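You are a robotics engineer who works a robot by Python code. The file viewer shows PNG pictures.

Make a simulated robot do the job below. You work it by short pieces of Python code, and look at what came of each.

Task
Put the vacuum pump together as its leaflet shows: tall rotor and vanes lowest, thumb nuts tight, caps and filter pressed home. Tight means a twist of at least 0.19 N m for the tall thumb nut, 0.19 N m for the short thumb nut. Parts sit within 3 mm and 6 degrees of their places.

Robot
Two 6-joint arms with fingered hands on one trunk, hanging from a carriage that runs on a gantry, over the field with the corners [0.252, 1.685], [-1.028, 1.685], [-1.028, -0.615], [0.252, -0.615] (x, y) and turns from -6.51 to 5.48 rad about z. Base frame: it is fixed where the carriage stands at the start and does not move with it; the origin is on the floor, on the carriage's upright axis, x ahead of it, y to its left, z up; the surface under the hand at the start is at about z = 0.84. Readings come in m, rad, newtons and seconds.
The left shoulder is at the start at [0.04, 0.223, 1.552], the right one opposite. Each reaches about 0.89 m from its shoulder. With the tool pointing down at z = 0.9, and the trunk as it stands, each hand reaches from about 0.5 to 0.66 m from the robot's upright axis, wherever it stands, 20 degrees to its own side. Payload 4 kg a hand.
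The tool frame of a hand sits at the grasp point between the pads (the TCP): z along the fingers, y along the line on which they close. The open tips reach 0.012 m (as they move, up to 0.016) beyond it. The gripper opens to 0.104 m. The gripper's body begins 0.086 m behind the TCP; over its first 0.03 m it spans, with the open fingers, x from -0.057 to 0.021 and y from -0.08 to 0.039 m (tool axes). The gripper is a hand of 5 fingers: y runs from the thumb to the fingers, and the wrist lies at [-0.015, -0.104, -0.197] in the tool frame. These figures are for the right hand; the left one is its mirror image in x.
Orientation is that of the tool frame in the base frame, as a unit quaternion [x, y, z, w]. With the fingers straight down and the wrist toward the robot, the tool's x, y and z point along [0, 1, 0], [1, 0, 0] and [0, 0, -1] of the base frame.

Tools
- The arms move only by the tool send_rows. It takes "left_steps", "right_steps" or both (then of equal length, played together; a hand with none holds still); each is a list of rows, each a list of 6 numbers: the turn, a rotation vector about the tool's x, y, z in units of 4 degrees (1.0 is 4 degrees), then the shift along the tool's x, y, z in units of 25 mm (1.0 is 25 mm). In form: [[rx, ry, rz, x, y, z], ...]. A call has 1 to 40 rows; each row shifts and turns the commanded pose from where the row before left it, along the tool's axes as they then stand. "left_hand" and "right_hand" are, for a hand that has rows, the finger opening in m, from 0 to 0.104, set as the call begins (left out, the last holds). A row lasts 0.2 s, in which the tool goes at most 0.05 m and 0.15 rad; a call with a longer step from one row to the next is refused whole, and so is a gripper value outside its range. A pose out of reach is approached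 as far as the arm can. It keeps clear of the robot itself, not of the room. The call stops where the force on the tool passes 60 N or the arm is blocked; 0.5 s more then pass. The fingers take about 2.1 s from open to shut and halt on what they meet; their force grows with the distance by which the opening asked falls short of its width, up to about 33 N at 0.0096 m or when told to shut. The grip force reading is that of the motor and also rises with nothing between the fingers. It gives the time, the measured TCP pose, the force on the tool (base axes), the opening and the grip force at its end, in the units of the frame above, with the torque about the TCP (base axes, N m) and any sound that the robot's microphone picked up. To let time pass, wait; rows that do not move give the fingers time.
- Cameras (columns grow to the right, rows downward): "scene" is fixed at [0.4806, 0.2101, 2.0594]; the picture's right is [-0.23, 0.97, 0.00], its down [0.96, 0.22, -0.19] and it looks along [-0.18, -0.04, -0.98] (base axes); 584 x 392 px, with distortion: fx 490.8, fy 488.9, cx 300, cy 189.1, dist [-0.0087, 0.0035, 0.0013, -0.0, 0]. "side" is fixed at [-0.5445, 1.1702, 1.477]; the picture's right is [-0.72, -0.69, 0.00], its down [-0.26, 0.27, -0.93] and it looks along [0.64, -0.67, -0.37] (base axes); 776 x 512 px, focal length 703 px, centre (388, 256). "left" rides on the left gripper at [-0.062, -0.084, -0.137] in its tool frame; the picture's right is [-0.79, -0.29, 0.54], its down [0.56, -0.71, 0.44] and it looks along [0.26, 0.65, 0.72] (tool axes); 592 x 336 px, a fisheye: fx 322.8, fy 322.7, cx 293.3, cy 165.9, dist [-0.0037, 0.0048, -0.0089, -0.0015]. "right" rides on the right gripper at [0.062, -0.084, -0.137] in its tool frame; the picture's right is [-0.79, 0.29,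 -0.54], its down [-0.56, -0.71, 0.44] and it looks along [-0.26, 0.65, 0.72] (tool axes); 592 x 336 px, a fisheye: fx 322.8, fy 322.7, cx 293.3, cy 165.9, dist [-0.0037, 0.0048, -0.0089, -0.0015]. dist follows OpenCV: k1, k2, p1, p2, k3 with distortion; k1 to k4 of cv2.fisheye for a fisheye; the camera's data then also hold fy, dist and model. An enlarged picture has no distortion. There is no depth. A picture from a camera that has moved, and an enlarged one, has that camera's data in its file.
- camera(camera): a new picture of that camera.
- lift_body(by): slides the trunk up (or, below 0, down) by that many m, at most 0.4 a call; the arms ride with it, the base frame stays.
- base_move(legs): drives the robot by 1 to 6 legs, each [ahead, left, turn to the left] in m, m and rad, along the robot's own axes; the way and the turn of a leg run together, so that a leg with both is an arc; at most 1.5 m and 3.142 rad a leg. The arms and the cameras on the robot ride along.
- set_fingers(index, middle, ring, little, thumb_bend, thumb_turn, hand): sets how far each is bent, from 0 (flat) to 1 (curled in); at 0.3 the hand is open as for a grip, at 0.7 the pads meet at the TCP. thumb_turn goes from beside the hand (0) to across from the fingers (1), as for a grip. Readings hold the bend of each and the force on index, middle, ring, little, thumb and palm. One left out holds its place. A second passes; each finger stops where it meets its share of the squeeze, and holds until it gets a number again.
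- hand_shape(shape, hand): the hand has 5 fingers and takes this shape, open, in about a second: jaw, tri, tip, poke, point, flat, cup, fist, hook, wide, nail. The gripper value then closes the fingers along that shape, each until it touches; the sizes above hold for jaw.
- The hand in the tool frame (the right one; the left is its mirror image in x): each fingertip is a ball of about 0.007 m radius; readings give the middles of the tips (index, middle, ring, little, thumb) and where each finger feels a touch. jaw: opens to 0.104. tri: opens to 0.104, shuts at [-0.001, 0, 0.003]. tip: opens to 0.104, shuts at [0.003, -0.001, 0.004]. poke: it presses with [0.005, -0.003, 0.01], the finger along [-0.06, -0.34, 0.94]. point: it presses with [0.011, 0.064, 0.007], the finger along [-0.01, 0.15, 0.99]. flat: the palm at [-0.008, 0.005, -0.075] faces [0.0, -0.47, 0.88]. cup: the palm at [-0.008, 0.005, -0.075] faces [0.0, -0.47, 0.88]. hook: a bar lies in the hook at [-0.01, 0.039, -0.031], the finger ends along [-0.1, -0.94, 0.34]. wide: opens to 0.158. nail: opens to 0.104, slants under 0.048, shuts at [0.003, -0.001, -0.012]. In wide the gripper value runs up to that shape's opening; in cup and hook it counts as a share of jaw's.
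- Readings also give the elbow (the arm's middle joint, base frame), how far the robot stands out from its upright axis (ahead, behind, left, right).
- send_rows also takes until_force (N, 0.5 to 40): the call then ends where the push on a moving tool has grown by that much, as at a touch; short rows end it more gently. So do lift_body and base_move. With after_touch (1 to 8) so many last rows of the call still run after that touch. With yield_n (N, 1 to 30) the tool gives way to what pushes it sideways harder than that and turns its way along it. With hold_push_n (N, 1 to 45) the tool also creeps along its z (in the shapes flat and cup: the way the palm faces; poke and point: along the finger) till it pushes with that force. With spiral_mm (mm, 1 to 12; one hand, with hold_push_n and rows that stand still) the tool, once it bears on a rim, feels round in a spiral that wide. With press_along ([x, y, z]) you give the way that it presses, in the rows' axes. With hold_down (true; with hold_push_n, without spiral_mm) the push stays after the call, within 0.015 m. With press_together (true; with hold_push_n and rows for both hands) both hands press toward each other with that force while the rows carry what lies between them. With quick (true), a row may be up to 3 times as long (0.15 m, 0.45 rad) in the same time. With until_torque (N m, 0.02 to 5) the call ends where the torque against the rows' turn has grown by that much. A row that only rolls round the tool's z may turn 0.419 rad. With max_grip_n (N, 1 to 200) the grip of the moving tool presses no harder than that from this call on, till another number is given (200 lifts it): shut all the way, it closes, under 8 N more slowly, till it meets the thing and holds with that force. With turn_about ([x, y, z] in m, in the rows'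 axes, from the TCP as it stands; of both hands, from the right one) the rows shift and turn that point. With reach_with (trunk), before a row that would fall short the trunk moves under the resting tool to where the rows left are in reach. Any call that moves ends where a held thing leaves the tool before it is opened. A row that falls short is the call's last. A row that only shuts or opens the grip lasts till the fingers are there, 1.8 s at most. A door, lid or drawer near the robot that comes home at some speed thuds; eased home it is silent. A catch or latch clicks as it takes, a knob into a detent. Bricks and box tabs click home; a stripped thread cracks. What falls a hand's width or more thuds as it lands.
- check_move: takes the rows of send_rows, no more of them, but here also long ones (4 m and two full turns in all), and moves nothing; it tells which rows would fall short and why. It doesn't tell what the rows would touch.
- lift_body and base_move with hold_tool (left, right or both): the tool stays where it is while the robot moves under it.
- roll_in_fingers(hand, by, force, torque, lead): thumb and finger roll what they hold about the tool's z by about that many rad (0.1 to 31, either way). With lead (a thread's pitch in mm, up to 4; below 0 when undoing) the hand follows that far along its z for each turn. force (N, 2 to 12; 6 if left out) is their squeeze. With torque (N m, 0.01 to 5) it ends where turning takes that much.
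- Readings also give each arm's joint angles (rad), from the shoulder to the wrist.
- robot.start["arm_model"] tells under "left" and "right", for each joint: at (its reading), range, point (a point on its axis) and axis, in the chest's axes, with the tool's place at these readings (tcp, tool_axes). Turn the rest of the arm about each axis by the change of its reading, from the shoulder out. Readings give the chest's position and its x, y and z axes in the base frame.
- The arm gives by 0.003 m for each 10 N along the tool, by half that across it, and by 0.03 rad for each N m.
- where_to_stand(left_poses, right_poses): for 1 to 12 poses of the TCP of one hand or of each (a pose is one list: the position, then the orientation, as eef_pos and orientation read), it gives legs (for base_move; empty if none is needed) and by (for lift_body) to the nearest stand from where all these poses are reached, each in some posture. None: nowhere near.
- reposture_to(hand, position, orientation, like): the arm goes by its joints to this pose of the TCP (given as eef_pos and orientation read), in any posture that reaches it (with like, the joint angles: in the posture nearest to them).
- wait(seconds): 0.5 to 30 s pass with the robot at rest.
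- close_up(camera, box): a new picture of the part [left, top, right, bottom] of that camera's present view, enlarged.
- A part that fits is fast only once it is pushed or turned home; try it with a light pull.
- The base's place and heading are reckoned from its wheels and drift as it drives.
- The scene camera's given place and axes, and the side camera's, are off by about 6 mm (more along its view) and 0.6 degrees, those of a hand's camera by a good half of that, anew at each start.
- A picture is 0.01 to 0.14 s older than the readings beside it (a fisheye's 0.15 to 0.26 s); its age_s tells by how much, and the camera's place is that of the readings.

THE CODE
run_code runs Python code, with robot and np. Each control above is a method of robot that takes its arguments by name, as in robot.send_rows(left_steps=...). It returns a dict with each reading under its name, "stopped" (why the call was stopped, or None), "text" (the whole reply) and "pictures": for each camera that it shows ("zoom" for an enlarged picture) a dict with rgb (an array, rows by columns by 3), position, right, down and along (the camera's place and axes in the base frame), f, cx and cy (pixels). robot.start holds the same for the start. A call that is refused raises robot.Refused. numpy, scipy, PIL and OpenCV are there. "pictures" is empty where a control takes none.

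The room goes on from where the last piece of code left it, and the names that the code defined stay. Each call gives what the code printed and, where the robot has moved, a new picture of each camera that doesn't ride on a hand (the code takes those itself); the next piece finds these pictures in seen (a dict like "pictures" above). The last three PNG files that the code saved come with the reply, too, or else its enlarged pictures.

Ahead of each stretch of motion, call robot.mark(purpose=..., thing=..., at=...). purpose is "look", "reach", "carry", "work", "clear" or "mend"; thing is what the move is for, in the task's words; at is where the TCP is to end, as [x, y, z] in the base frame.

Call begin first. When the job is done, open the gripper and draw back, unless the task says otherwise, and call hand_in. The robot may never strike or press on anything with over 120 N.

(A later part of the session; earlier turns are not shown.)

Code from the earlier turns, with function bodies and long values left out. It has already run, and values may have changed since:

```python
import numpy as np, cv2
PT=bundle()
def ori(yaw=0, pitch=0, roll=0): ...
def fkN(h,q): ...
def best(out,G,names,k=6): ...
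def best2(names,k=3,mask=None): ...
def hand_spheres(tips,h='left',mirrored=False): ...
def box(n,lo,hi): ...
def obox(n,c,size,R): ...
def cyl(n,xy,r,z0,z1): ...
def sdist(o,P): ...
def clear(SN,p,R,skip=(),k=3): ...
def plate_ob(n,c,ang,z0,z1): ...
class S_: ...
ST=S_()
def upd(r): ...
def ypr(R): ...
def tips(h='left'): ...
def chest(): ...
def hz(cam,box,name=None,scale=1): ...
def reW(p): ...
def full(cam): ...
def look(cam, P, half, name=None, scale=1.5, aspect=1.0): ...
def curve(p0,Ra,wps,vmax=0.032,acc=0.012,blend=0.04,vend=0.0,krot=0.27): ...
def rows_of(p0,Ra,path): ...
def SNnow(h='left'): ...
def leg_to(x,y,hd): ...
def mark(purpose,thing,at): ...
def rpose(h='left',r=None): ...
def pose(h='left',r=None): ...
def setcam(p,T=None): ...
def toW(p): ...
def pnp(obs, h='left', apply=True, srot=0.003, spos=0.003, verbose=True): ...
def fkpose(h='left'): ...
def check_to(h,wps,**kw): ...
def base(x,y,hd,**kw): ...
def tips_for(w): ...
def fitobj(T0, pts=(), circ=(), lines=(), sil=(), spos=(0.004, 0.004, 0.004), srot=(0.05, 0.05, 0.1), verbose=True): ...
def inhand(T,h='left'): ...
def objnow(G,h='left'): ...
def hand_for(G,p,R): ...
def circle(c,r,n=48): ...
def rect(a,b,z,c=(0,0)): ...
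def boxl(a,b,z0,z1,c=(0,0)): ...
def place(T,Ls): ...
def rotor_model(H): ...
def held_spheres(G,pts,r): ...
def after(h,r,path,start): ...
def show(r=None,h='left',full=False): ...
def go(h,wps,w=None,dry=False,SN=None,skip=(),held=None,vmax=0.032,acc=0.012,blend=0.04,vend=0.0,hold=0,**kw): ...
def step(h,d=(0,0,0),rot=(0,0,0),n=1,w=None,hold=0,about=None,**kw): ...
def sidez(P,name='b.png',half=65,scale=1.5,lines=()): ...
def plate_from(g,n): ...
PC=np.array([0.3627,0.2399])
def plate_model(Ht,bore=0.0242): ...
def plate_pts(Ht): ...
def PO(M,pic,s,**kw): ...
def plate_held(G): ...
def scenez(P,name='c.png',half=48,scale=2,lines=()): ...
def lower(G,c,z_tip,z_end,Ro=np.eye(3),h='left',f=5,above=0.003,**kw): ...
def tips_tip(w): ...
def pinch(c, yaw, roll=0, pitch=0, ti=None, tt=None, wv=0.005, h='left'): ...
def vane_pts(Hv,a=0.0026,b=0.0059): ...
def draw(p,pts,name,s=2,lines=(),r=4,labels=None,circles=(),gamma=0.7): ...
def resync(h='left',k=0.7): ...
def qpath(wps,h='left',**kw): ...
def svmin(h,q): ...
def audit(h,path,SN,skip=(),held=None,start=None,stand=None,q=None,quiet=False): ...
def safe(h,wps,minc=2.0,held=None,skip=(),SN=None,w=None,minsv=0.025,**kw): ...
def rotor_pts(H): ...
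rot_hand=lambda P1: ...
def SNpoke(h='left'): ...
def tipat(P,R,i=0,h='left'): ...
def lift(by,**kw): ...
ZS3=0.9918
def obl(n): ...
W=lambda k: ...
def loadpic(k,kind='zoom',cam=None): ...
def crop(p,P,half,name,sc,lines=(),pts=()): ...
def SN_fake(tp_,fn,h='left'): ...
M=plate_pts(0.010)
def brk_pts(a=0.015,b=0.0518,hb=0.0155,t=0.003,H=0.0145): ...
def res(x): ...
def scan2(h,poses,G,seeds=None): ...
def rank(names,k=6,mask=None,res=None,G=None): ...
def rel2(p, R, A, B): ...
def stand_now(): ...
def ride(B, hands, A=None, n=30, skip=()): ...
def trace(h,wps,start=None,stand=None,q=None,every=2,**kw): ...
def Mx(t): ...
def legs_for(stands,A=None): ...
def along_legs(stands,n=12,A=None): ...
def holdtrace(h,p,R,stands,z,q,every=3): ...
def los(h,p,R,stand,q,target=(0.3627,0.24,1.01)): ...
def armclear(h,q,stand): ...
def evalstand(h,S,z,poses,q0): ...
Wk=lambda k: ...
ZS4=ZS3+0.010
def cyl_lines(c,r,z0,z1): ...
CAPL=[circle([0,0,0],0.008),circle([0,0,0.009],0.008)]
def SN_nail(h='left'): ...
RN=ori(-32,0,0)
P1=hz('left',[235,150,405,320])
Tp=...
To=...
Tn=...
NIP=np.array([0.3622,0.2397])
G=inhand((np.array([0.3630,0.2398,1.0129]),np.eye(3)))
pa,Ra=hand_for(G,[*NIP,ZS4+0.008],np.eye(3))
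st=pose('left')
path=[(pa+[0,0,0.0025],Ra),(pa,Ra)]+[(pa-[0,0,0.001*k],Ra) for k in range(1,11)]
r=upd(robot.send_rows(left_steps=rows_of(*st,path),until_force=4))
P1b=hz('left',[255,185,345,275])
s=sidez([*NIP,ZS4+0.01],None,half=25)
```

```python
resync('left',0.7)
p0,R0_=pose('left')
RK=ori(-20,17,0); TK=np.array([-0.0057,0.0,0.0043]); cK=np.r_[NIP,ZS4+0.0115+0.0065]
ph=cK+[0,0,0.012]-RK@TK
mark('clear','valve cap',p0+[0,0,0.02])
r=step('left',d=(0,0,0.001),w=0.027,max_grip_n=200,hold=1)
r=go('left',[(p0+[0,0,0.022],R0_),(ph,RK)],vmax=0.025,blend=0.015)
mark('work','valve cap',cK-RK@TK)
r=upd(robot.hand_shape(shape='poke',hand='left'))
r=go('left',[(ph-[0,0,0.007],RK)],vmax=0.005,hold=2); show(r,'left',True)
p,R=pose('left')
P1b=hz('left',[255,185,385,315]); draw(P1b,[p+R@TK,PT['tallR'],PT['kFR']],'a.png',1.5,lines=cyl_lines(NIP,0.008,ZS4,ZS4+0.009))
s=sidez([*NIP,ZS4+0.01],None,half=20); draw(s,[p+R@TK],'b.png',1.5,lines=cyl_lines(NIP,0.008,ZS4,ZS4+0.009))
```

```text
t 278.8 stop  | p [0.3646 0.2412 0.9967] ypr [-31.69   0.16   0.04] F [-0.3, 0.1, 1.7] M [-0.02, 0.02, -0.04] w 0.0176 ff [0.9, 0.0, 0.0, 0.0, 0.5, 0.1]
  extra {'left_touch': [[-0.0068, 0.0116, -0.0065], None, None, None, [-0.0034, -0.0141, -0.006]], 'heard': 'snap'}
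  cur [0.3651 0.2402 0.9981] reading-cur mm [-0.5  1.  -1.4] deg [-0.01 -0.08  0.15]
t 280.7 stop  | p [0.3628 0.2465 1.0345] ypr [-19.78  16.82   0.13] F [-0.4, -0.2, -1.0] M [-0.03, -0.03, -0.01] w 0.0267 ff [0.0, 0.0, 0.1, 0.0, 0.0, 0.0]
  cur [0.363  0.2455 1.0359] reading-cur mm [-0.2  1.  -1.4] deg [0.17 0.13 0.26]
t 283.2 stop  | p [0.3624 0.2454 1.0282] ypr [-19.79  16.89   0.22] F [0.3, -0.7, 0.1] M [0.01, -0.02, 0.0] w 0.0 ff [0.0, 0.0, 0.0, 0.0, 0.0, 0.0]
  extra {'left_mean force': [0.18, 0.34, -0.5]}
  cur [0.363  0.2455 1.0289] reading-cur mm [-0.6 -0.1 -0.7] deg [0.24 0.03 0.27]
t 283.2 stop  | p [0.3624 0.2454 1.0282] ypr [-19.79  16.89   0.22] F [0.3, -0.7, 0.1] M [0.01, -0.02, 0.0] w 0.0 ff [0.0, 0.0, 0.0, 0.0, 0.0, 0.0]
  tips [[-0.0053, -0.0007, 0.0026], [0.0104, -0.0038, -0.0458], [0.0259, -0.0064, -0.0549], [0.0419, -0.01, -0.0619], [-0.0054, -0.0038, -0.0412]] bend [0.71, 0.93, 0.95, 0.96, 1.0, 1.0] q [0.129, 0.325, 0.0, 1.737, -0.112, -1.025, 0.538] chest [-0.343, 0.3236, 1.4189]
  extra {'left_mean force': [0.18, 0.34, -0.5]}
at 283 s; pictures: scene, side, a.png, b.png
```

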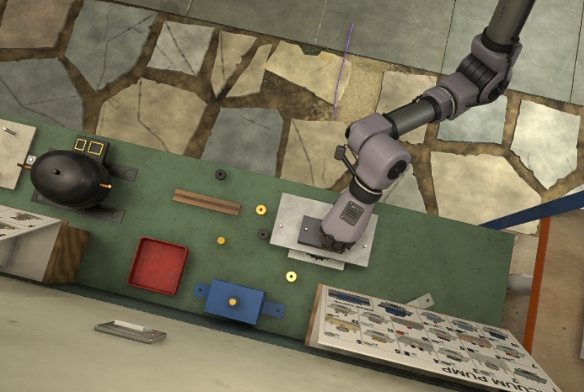

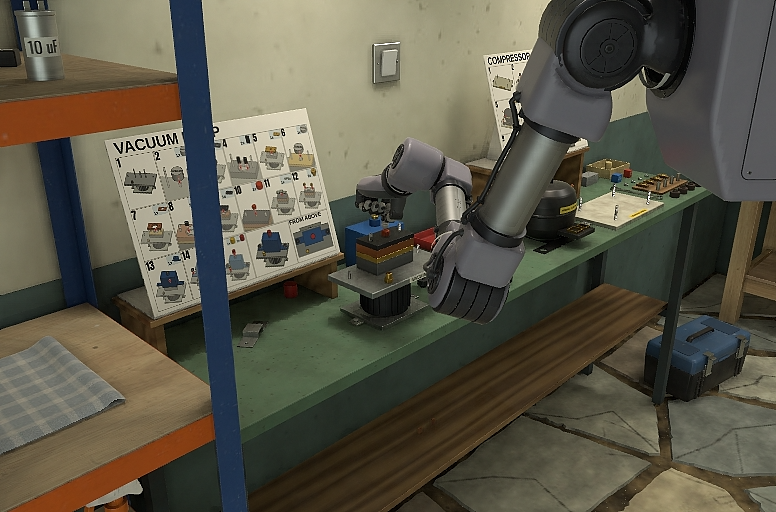

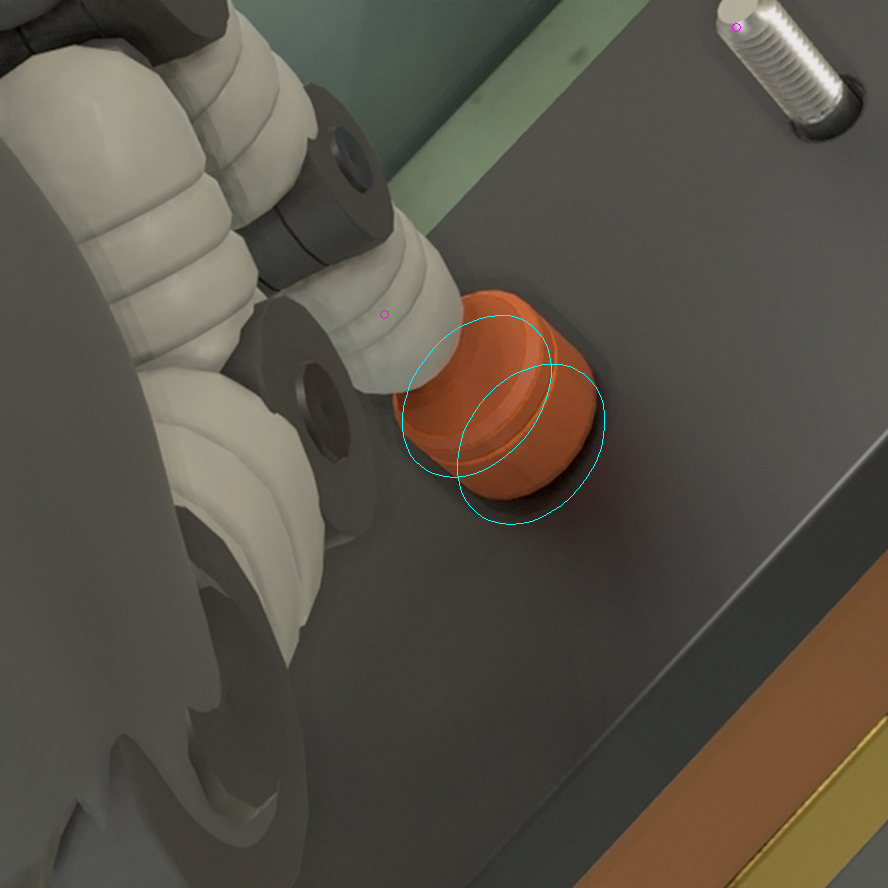

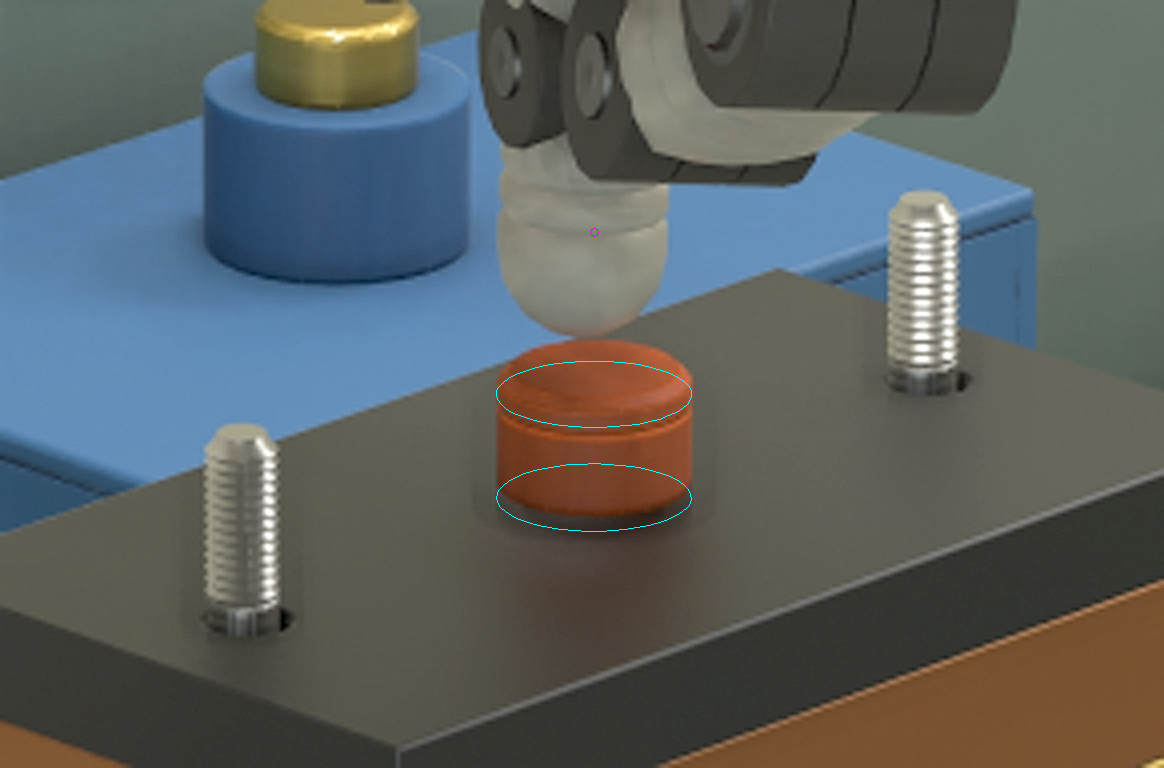

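```python
ST.cur['left']=(pose('left')[0]+[-0.0004,0.0017,-0.001],pose('left')[1])
pc_=np.r_[NIP,ZS4+0.0108+0.0066]-RK@TK; st=pose('left')
path=[(pc_+[0,0,0.002],RK)]+[(pc_-[0,0,0.001*k],RK) for k in range(0,14)]
mark('work','valve cap',pc_-[0,0,0.002])
r=upd(robot.send_rows(left_steps=rows_of(*st,path),until_force=20)); after('left',r,path,st); show(r,'left',True)
P1b=hz('left',[255,185,385,315]); draw(P1b,[],'a.png',1.5)
s=sidez([*NIP,ZS4+0.01],None,half=20); draw(s,[],'b.png',1.5,lines=cyl_lines(NIP,0.008,ZS4,ZS4+0.009))
```

```text
t 286.7 stop stopped in row 15 (left hand): the force on the tool changed by as much as was asked; the commanded pose now lies on the row's line, as far along as t | p [0.3629 0.2447 1.0222] ypr [-20.    17.04  -0.14] F [-0.9, 0.0, 2.0] M [0.0, -0.02, 0.02] w 0.0 ff [1.6, 0.1, 0.0, 0.0, 0.0, 0.1]
  extra {'left_touch': [[-0.0062, 0.0015, 0.0097], None, None, None, None]}
  cur [0.363  0.2455 1.0222] reading-cur mm [-0.1 -0.8  0. ] deg [-0.14  0.01 -0.04]
t 286.7 stop stopped in row 15 (left hand): the force on the tool changed by as much as was asked; the commanded pose now lies on the row's line, as far along as t | p [0.3629 0.2447 1.0222] ypr [-20.    17.04  -0.14] F [-0.9, 0.0, 2.0] M [0.0, -0.02, 0.02] w 0.0 ff [1.6, 0.1, 0.0, 0.0, 0.0, 0.1]
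  tips [[-0.0057, 0.0028, 0.004], [0.0104, -0.0038, -0.0458], [0.0259, -0.0064, -0.0549], [0.0419, -0.01, -0.0619], [-0.0054, -0.0038, -0.0412]] bend [0.71, 0.93, 0.95, 0.96, 1.0, 1.0] q [0.127, 0.318, 0.0, 1.724, -0.115, -1.0, 0.539] chest [-0.343, 0.3236, 1.4187]
  extra {'left_touch': [[-0.0062, 0.0015, 0.0097], None, None, None, None]}
at 287 s; pictures: scene, side, a.png, b.png
```

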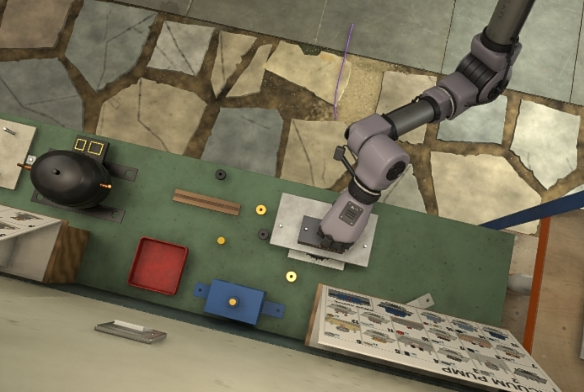

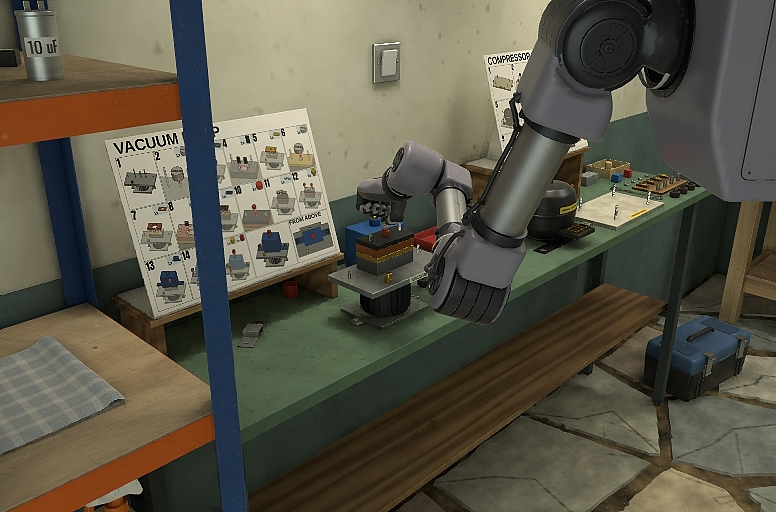

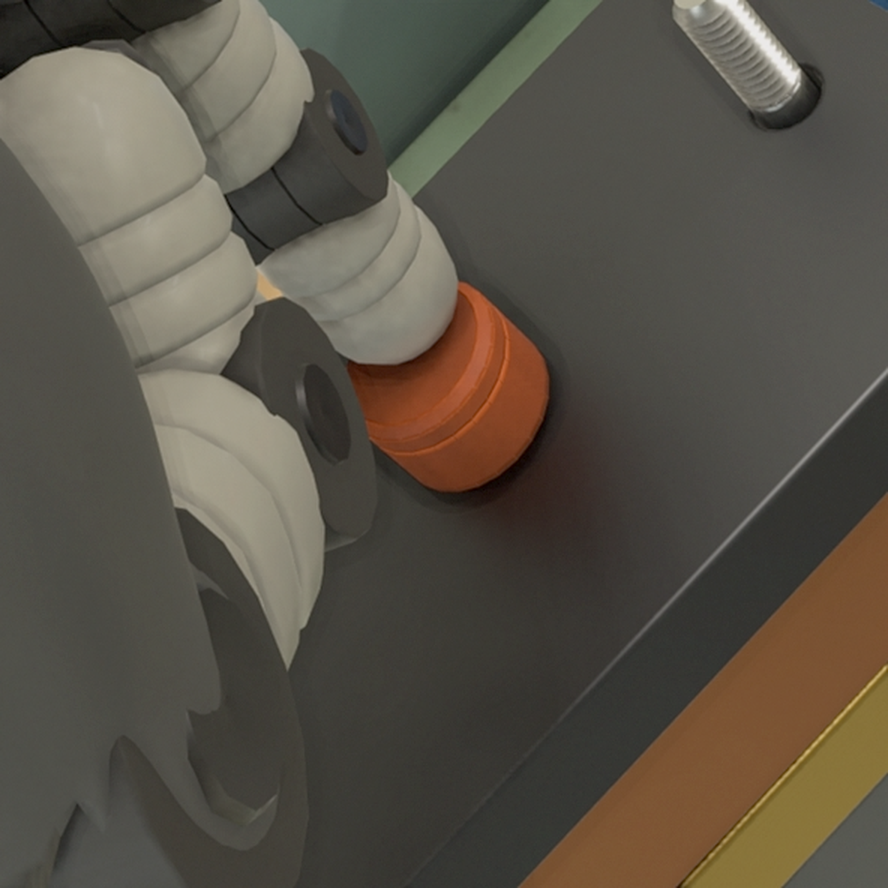

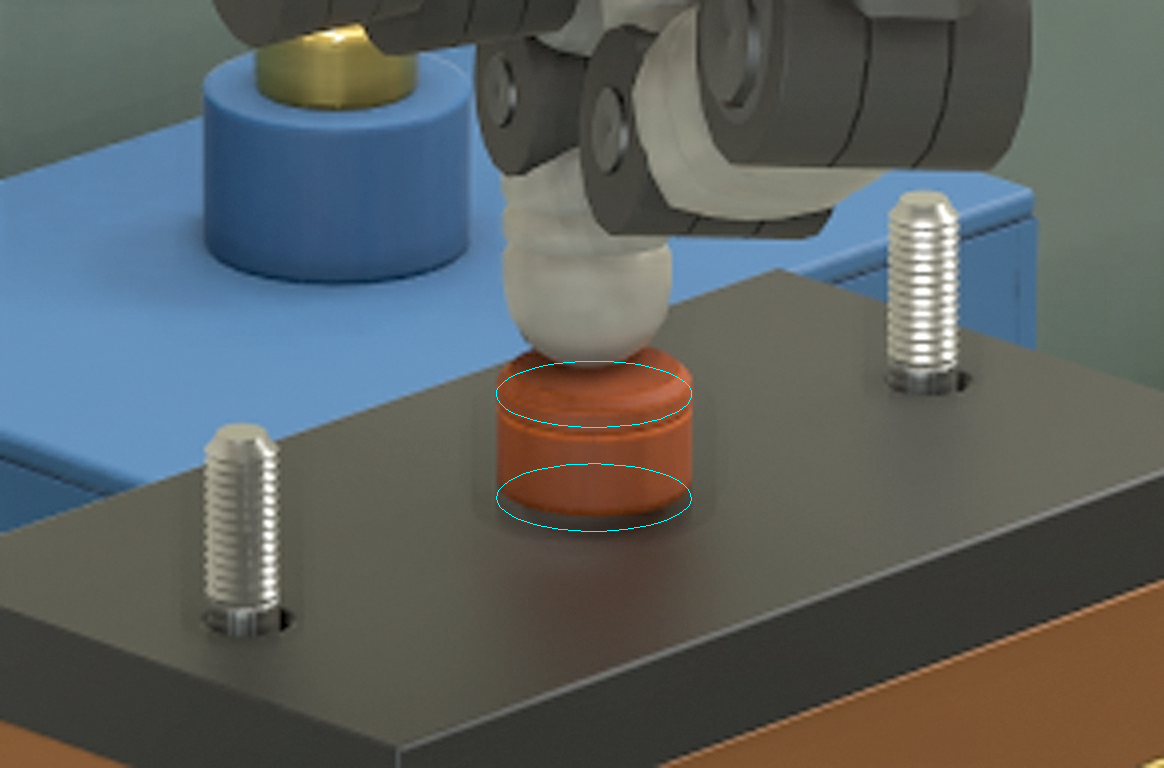

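```python
p,R=pose('left')
mark('work','valve cap',p-[0,0,0.002])
r=step('left',hold=5,hold_push_n=35,press_along=[float(x) for x in R.T@np.array([0.1,-0.03,-1.])/1.005]); show(r,'left',True)
P1b=hz('left',[255,185,385,315]); draw(P1b,[],'a.png',1.5)
s=sidez([*NIP,ZS4+0.01],None,half=20); draw(s,[],'b.png',1.5,lines=cyl_lines(NIP,0.008,ZS4,ZS4+0.009))
z2=hz('side',[262,180,302,206]); draw(z2,[],'c.png',1.5)
```

```text
t 288.4 stop  | p [0.3717 0.2394 1.0202] ypr [-20.21  18.54  -0.59] F [3.4, -1.3, 32.7] M [-0.09, 0.18, -0.01] w 0.0 ff [34.5, 0.0, 0.0, 0.1, 0.0, 0.0]
  extra {'left_mean force': [0.37, -0.26, 22.3], 'left_touch': [[-0.0044, -0.0063, 0.0043], None, None, None, None]}
  cur [0.363  0.2455 1.0222] reading-cur mm [ 8.7 -6.1 -2. ] deg [-1.05 -1.25 -0.38]
t 288.4 stop  | p [0.3717 0.2394 1.0202] ypr [-20.21  18.54  -0.59] F [3.4, -1.3, 32.7] M [-0.09, 0.18, -0.01] w 0.0 ff [34.5, 0.0, 0.0, 0.1, 0.0, 0.0]
  tips [[-0.0052, -0.0054, 0.0], [0.0104, -0.0038, -0.0458], [0.0259, -0.0064, -0.0549], [0.0419, -0.01, -0.0619], [-0.0054, -0.0038, -0.0412]] bend [0.74, 0.93, 0.95, 0.96, 1.0, 1.0] q [0.129, 0.312, 0.0, 1.689, -0.129, -0.946, 0.55] chest [-0.3401, 0.3236, 1.4193]
  extra {'left_mean force': [0.37, -0.26, 22.3], 'left_touch': [[-0.0044, -0.0063, 0.0043], None, None, None, None]}
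at 288 s; pictures: scene, side, a.png, b.png, c.png
```

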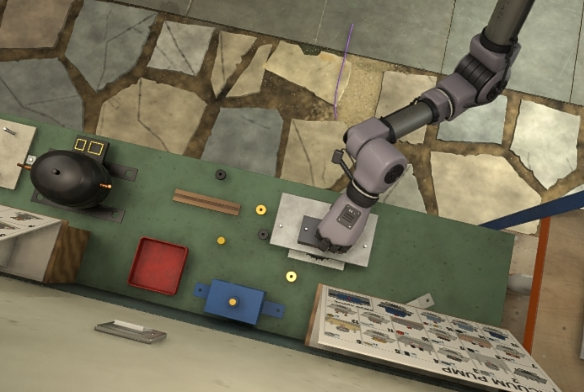

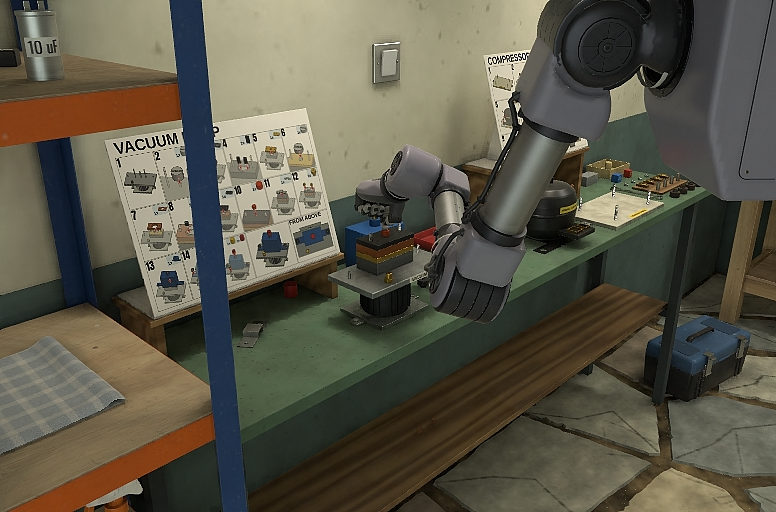

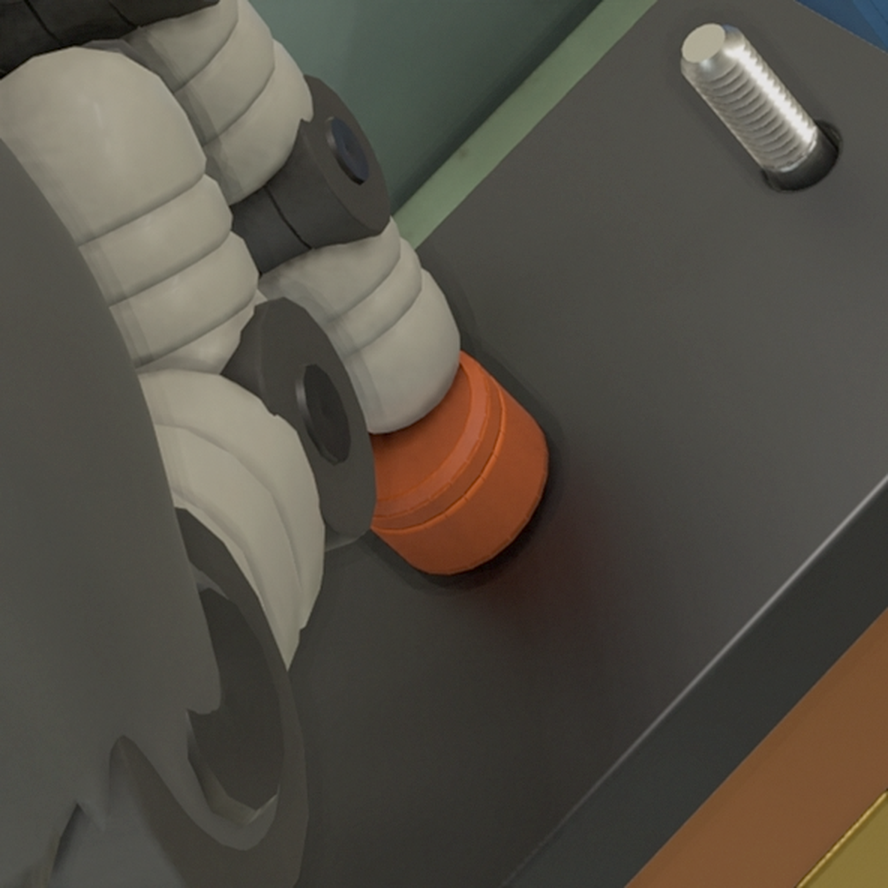

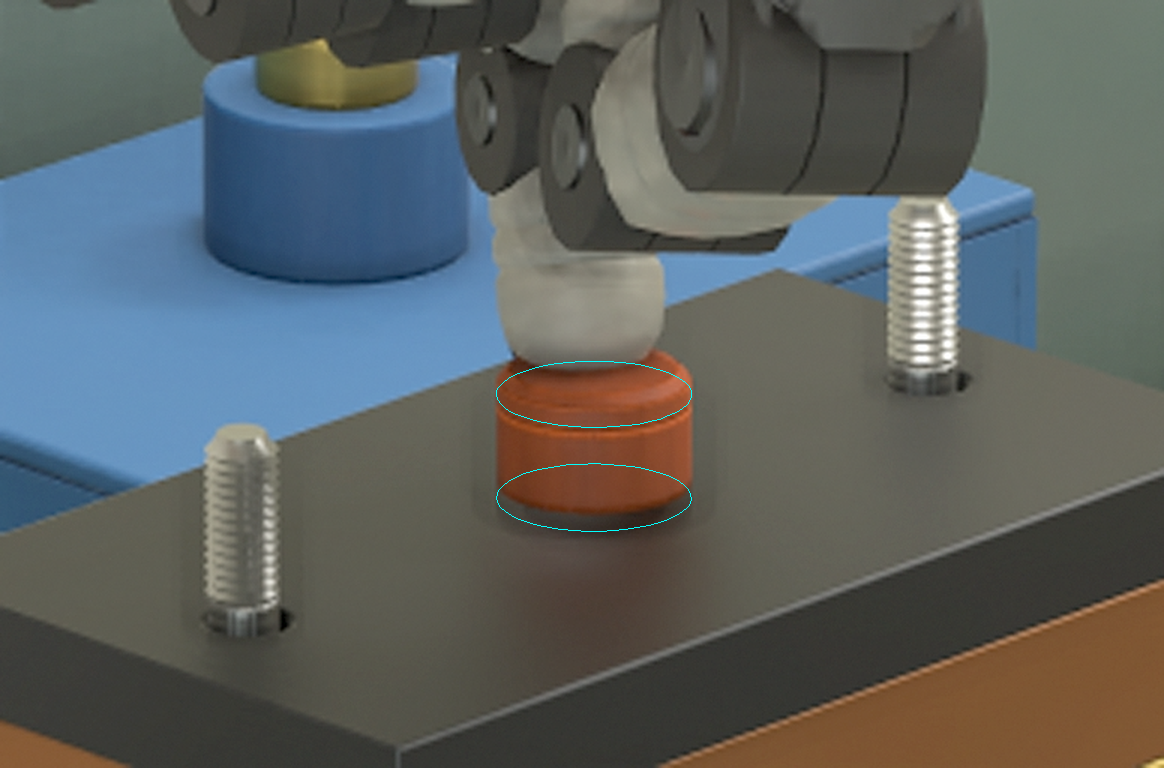

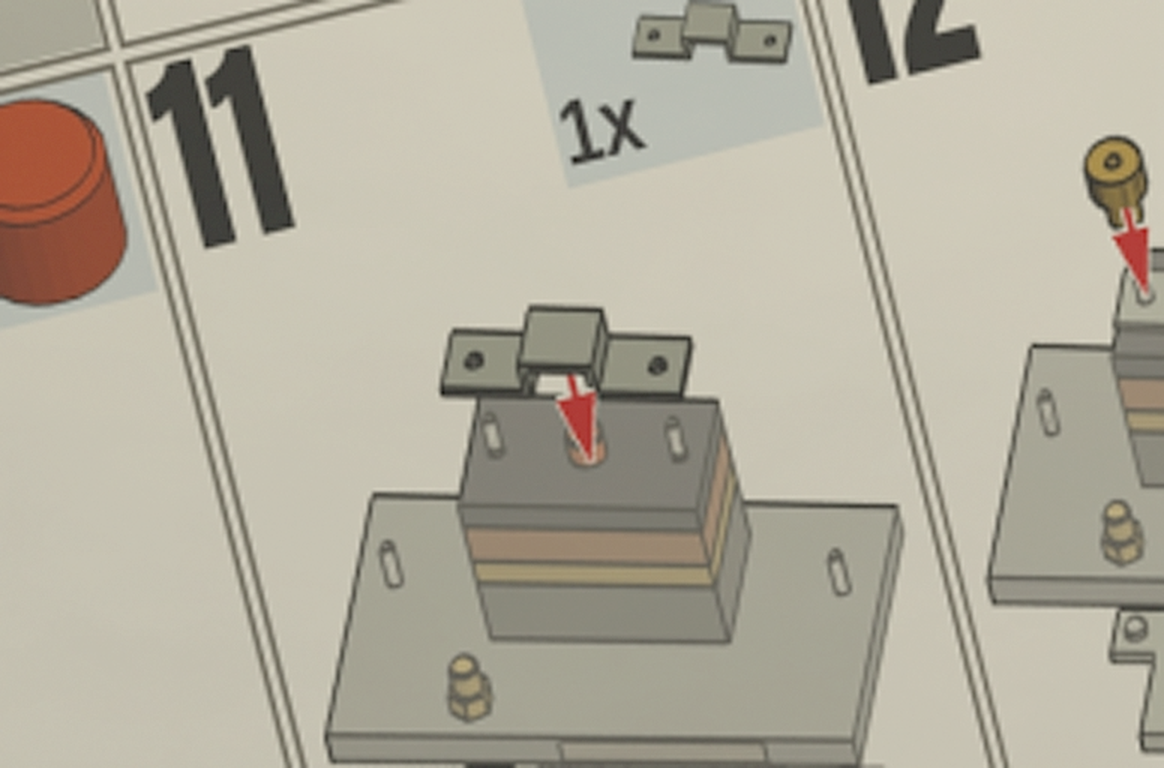

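```python
p,R=pose('left')
mark('work','valve cap',np.r_[NIP,ZS4+0.0013]-RN@np.array([-0.0036,-0.0006,-0.0044]))
r=step('left',d=(0,0,0.028),n=3,hold=1)
ST.cur['left']=rpose('left')
mid=np.array([-0.0036,-0.0008,-0.0044]); pg=np.r_[NIP,ZS4+0.0016]-RN@mid
r=go('left',[(pg+[0,0,0.036],RN)],vmax=0.025)
r=upd(robot.hand_shape(shape='nail',hand='left'))
r=go('left',[(pg+[0,0,0.024],RN)],w=0.028,vmax=0.003,acc=0.003,hold=2); print(tips('left')[[0,4]])
P1=hz('left',[235,150,405,320]); draw(P1,[PT['tallR'],PT['kFR']],'a.png',1.5,lines=cyl_lines(NIP,0.008,ZS4+0.0013,ZS4+0.0106))
```

```text
t 289.7 stop  | p [0.3641 0.2437 1.0251] ypr [-20.2   16.91   0.12] F [0.9, 0.1, -0.4] M [0.03, 0.01, 0.03] w 0.0 ff [0.1, 0.1, 0.1, 0.1, 0.0, 0.0]
  cur [0.363  0.2455 1.0502] reading-cur mm [  1.1  -1.8 -25.1] deg [ 0.14  0.04 -0.16]
t 291.3 stop  | p [0.3665 0.2427 1.0365] ypr [-32.1   -0.1    0.06] F [-0.5, -0.1, 0.5] M [0.01, 0.0, 0.01] w 0.0 ff [0.0, 0.0, 0.1, 0.0, 0.1, 0.0]
  cur [0.3648 0.2423 1.035 ] reading-cur mm [1.7 0.4 1.5] deg [ 0.1   0.06 -0.1 ]
t 294.2 stop  | p [0.3652 0.2421 1.0257] ypr [-32.    -0.04   0.16] F [0.5, 0.5, 0.8] M [0.0, 0.0, -0.01] w 0.0287 ff [0.0, 0.0, 0.0, 0.0, 0.0, 0.0]
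  extra {'left_mean force': [0.05, -0.23, 0.08]}
  cur [0.3648 0.2423 1.023 ] reading-cur mm [ 0.4 -0.2  2.7] deg [ 0.16 -0.04 -0.  ]
[[-0.008   0.0197 -0.0122]
 [-0.0007 -0.0227 -0.0127]]
at 294 s; pictures: scene, side, a.png
```

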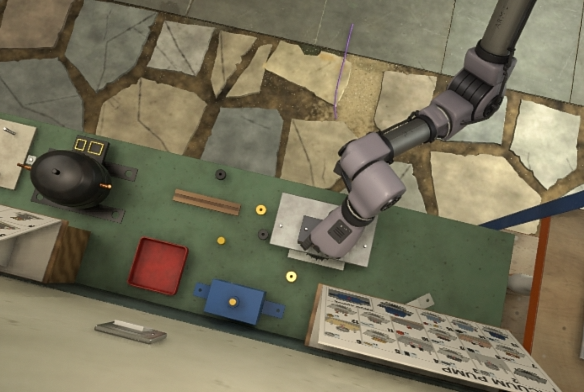

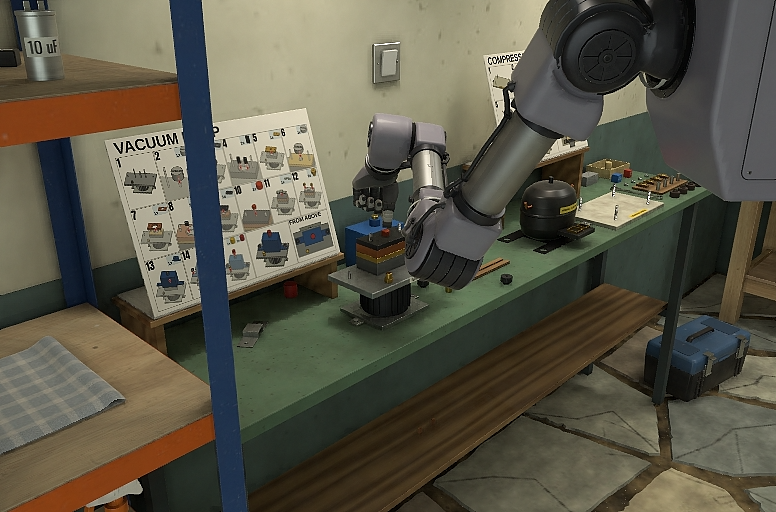

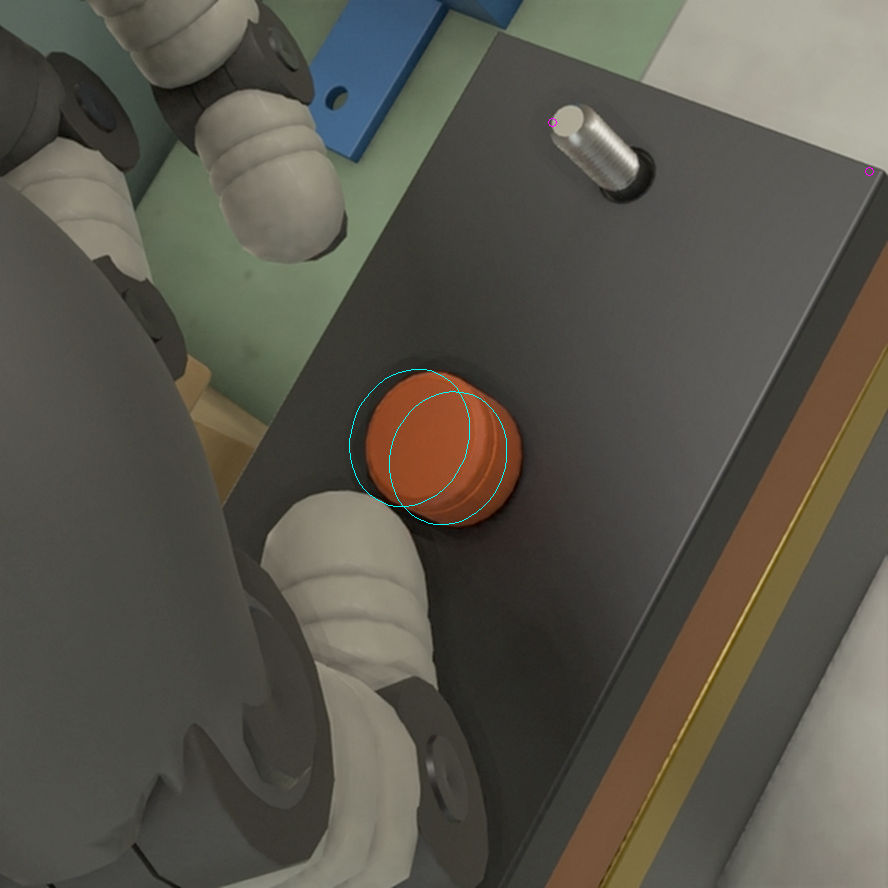

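```python
ST.cur['left']=rpose('left')
T=pnp([(P1,1.5,dict(tallR=(567,121),kFR=(885,173),kBR=(501,33)))],spos=np.array([0.002,0.002,0.001]),srot=0.002)
pg=np.r_[NIP,ZS4+0.0008]-RN@mid
r=go('left',[(pg+[0,0,0.008],RN),(pg,RN)],vmax=0.008,acc=0.005,blend=0.005,until_force=4)
r=step('left',w=0.0,max_grip_n=6,hold=2)
r=step('left',d=(0,0,0.002),n=3,hold=3)
s=sidez([*NIP,ZS4+0.01],None,half=20); draw(s,[],'b.png',1.5,lines=cyl_lines(NIP,0.008,ZS4,ZS4+0.009))
P1b=hz('left',[255,185,385,315]); draw(P1b,[],'a.png',1.5,lines=cyl_lines(NIP,0.008,ZS4+0.0013,ZS4+0.0106))
```

```text
pnp shift mm [ 0.18  1.29 -0.7 ] deg [0.   0.01 0.01] vs reading [ 0.2  1.3 -0.7] [0.   0.01 0.01] [('tallR', 0.25), ('kFR', 0.29), ('kBR', 0.09)]
t 295.7 stop  | p [0.3658 0.2409 0.9979] ypr [-31.95   0.2   -0.11] F [0.7, 0.2, -0.2] M [-0.04, 0.0, -0.01] w 0.0281 ff [0.5, 0.1, 0.0, 0.0, 0.2, 0.0]
  extra {'left_touch': [[-0.011, 0.0158, -0.0052], None, None, None, None]}
  cur [0.3648 0.2423 0.9982] reading-cur mm [ 1.  -1.4 -0.3] deg [-0.2  -0.11  0.05]
t 296.8 stop  | p [0.3664 0.2394 0.9973] ypr [-31.95   0.25  -0.27] F [1.3, -1.2, 1.8] M [-0.04, 0.01, 0.0] w 0.0153 ff [3.0, 0.1, 0.2, 0.1, 0.1, 0.1]
  extra {'left_mean force': [0.33, -0.15, 1.46], 'left_touch': [[-0.0062, 0.0066, -0.0094], None, None, None, None]}
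  cur [0.3648 0.2423 0.9982] reading-cur mm [ 1.6 -2.9 -0.9] deg [-0.36 -0.07  0.05]
t 298.2 stop  | p [0.3651 0.2393 0.9992] ypr [-31.95   0.2   -0.11] F [2.3, -1.7, -0.9] M [0.01, 0.03, 0.01] w 0.0087 ff [6.5, 0.0, 0.0, 0.0, 4.2, 0.0]
  extra {'left_mean force': [2.12, -1.2, -1.31], 'left_touch': [[-0.0059, 0.0046, -0.0116], None, None, None, [-0.0023, -0.0116, -0.0127]]}
  cur [0.3648 0.2423 1.0002] reading-cur mm [ 0.3 -3.  -1. ] deg [-0.2  -0.11  0.05]
at 298 s; pictures: scene, side, b.png, a.png
```

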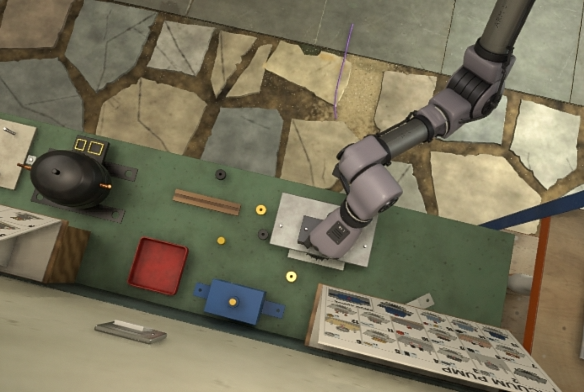

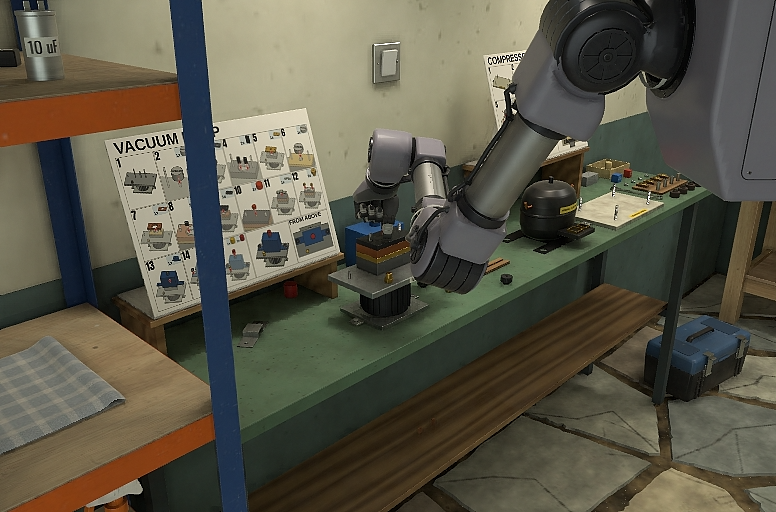

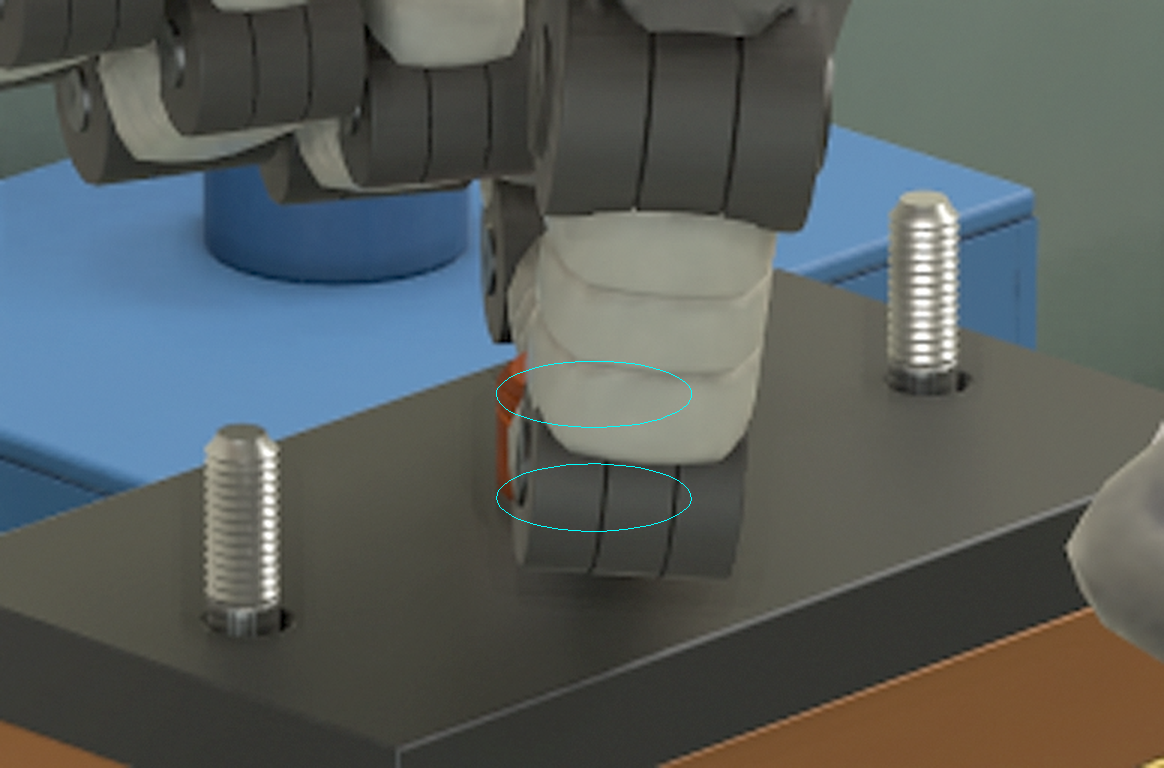

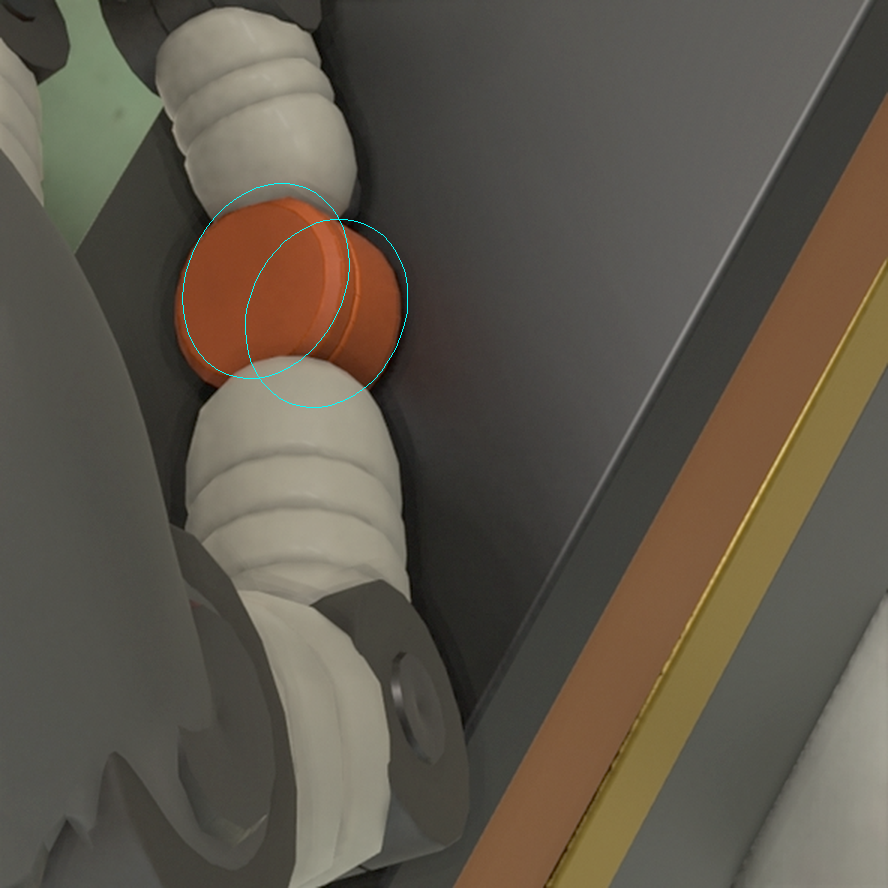

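```python
r=step('left',d=(0.0005,-0.0003,0.0009),n=1,hold=3)
s=sidez([*NIP,ZS4+0.01],None,half=20); draw(s,[],'b.png',1.5,lines=cyl_lines(NIP,0.008,ZS4,ZS4+0.009))
print(r['left_mean force'])
```

```text
t 299.1 stop  | p [0.3647 0.2418 0.9986] ypr [-31.95   0.04  -0.16] F [1.3, 0.1, -5.1] M [0.0, 0.0, 0.04] w 0.0087 ff [8.2, 0.0, 0.0, 0.0, 4.1, 0.0]
  extra {'left_mean force': [1.71, -0.41, -3.96], 'left_touch': [[-0.0047, 0.0041, -0.0096], None, None, None, [-0.0022, -0.0107, -0.0126]]}
  cur [0.3653 0.242  1.0011] reading-cur mm [-0.6 -0.2 -2.5] deg [-0.16  0.04  0.05]
[1.71, -0.41, -3.96]
at 299 s; pictures: scene, side, b.png
```

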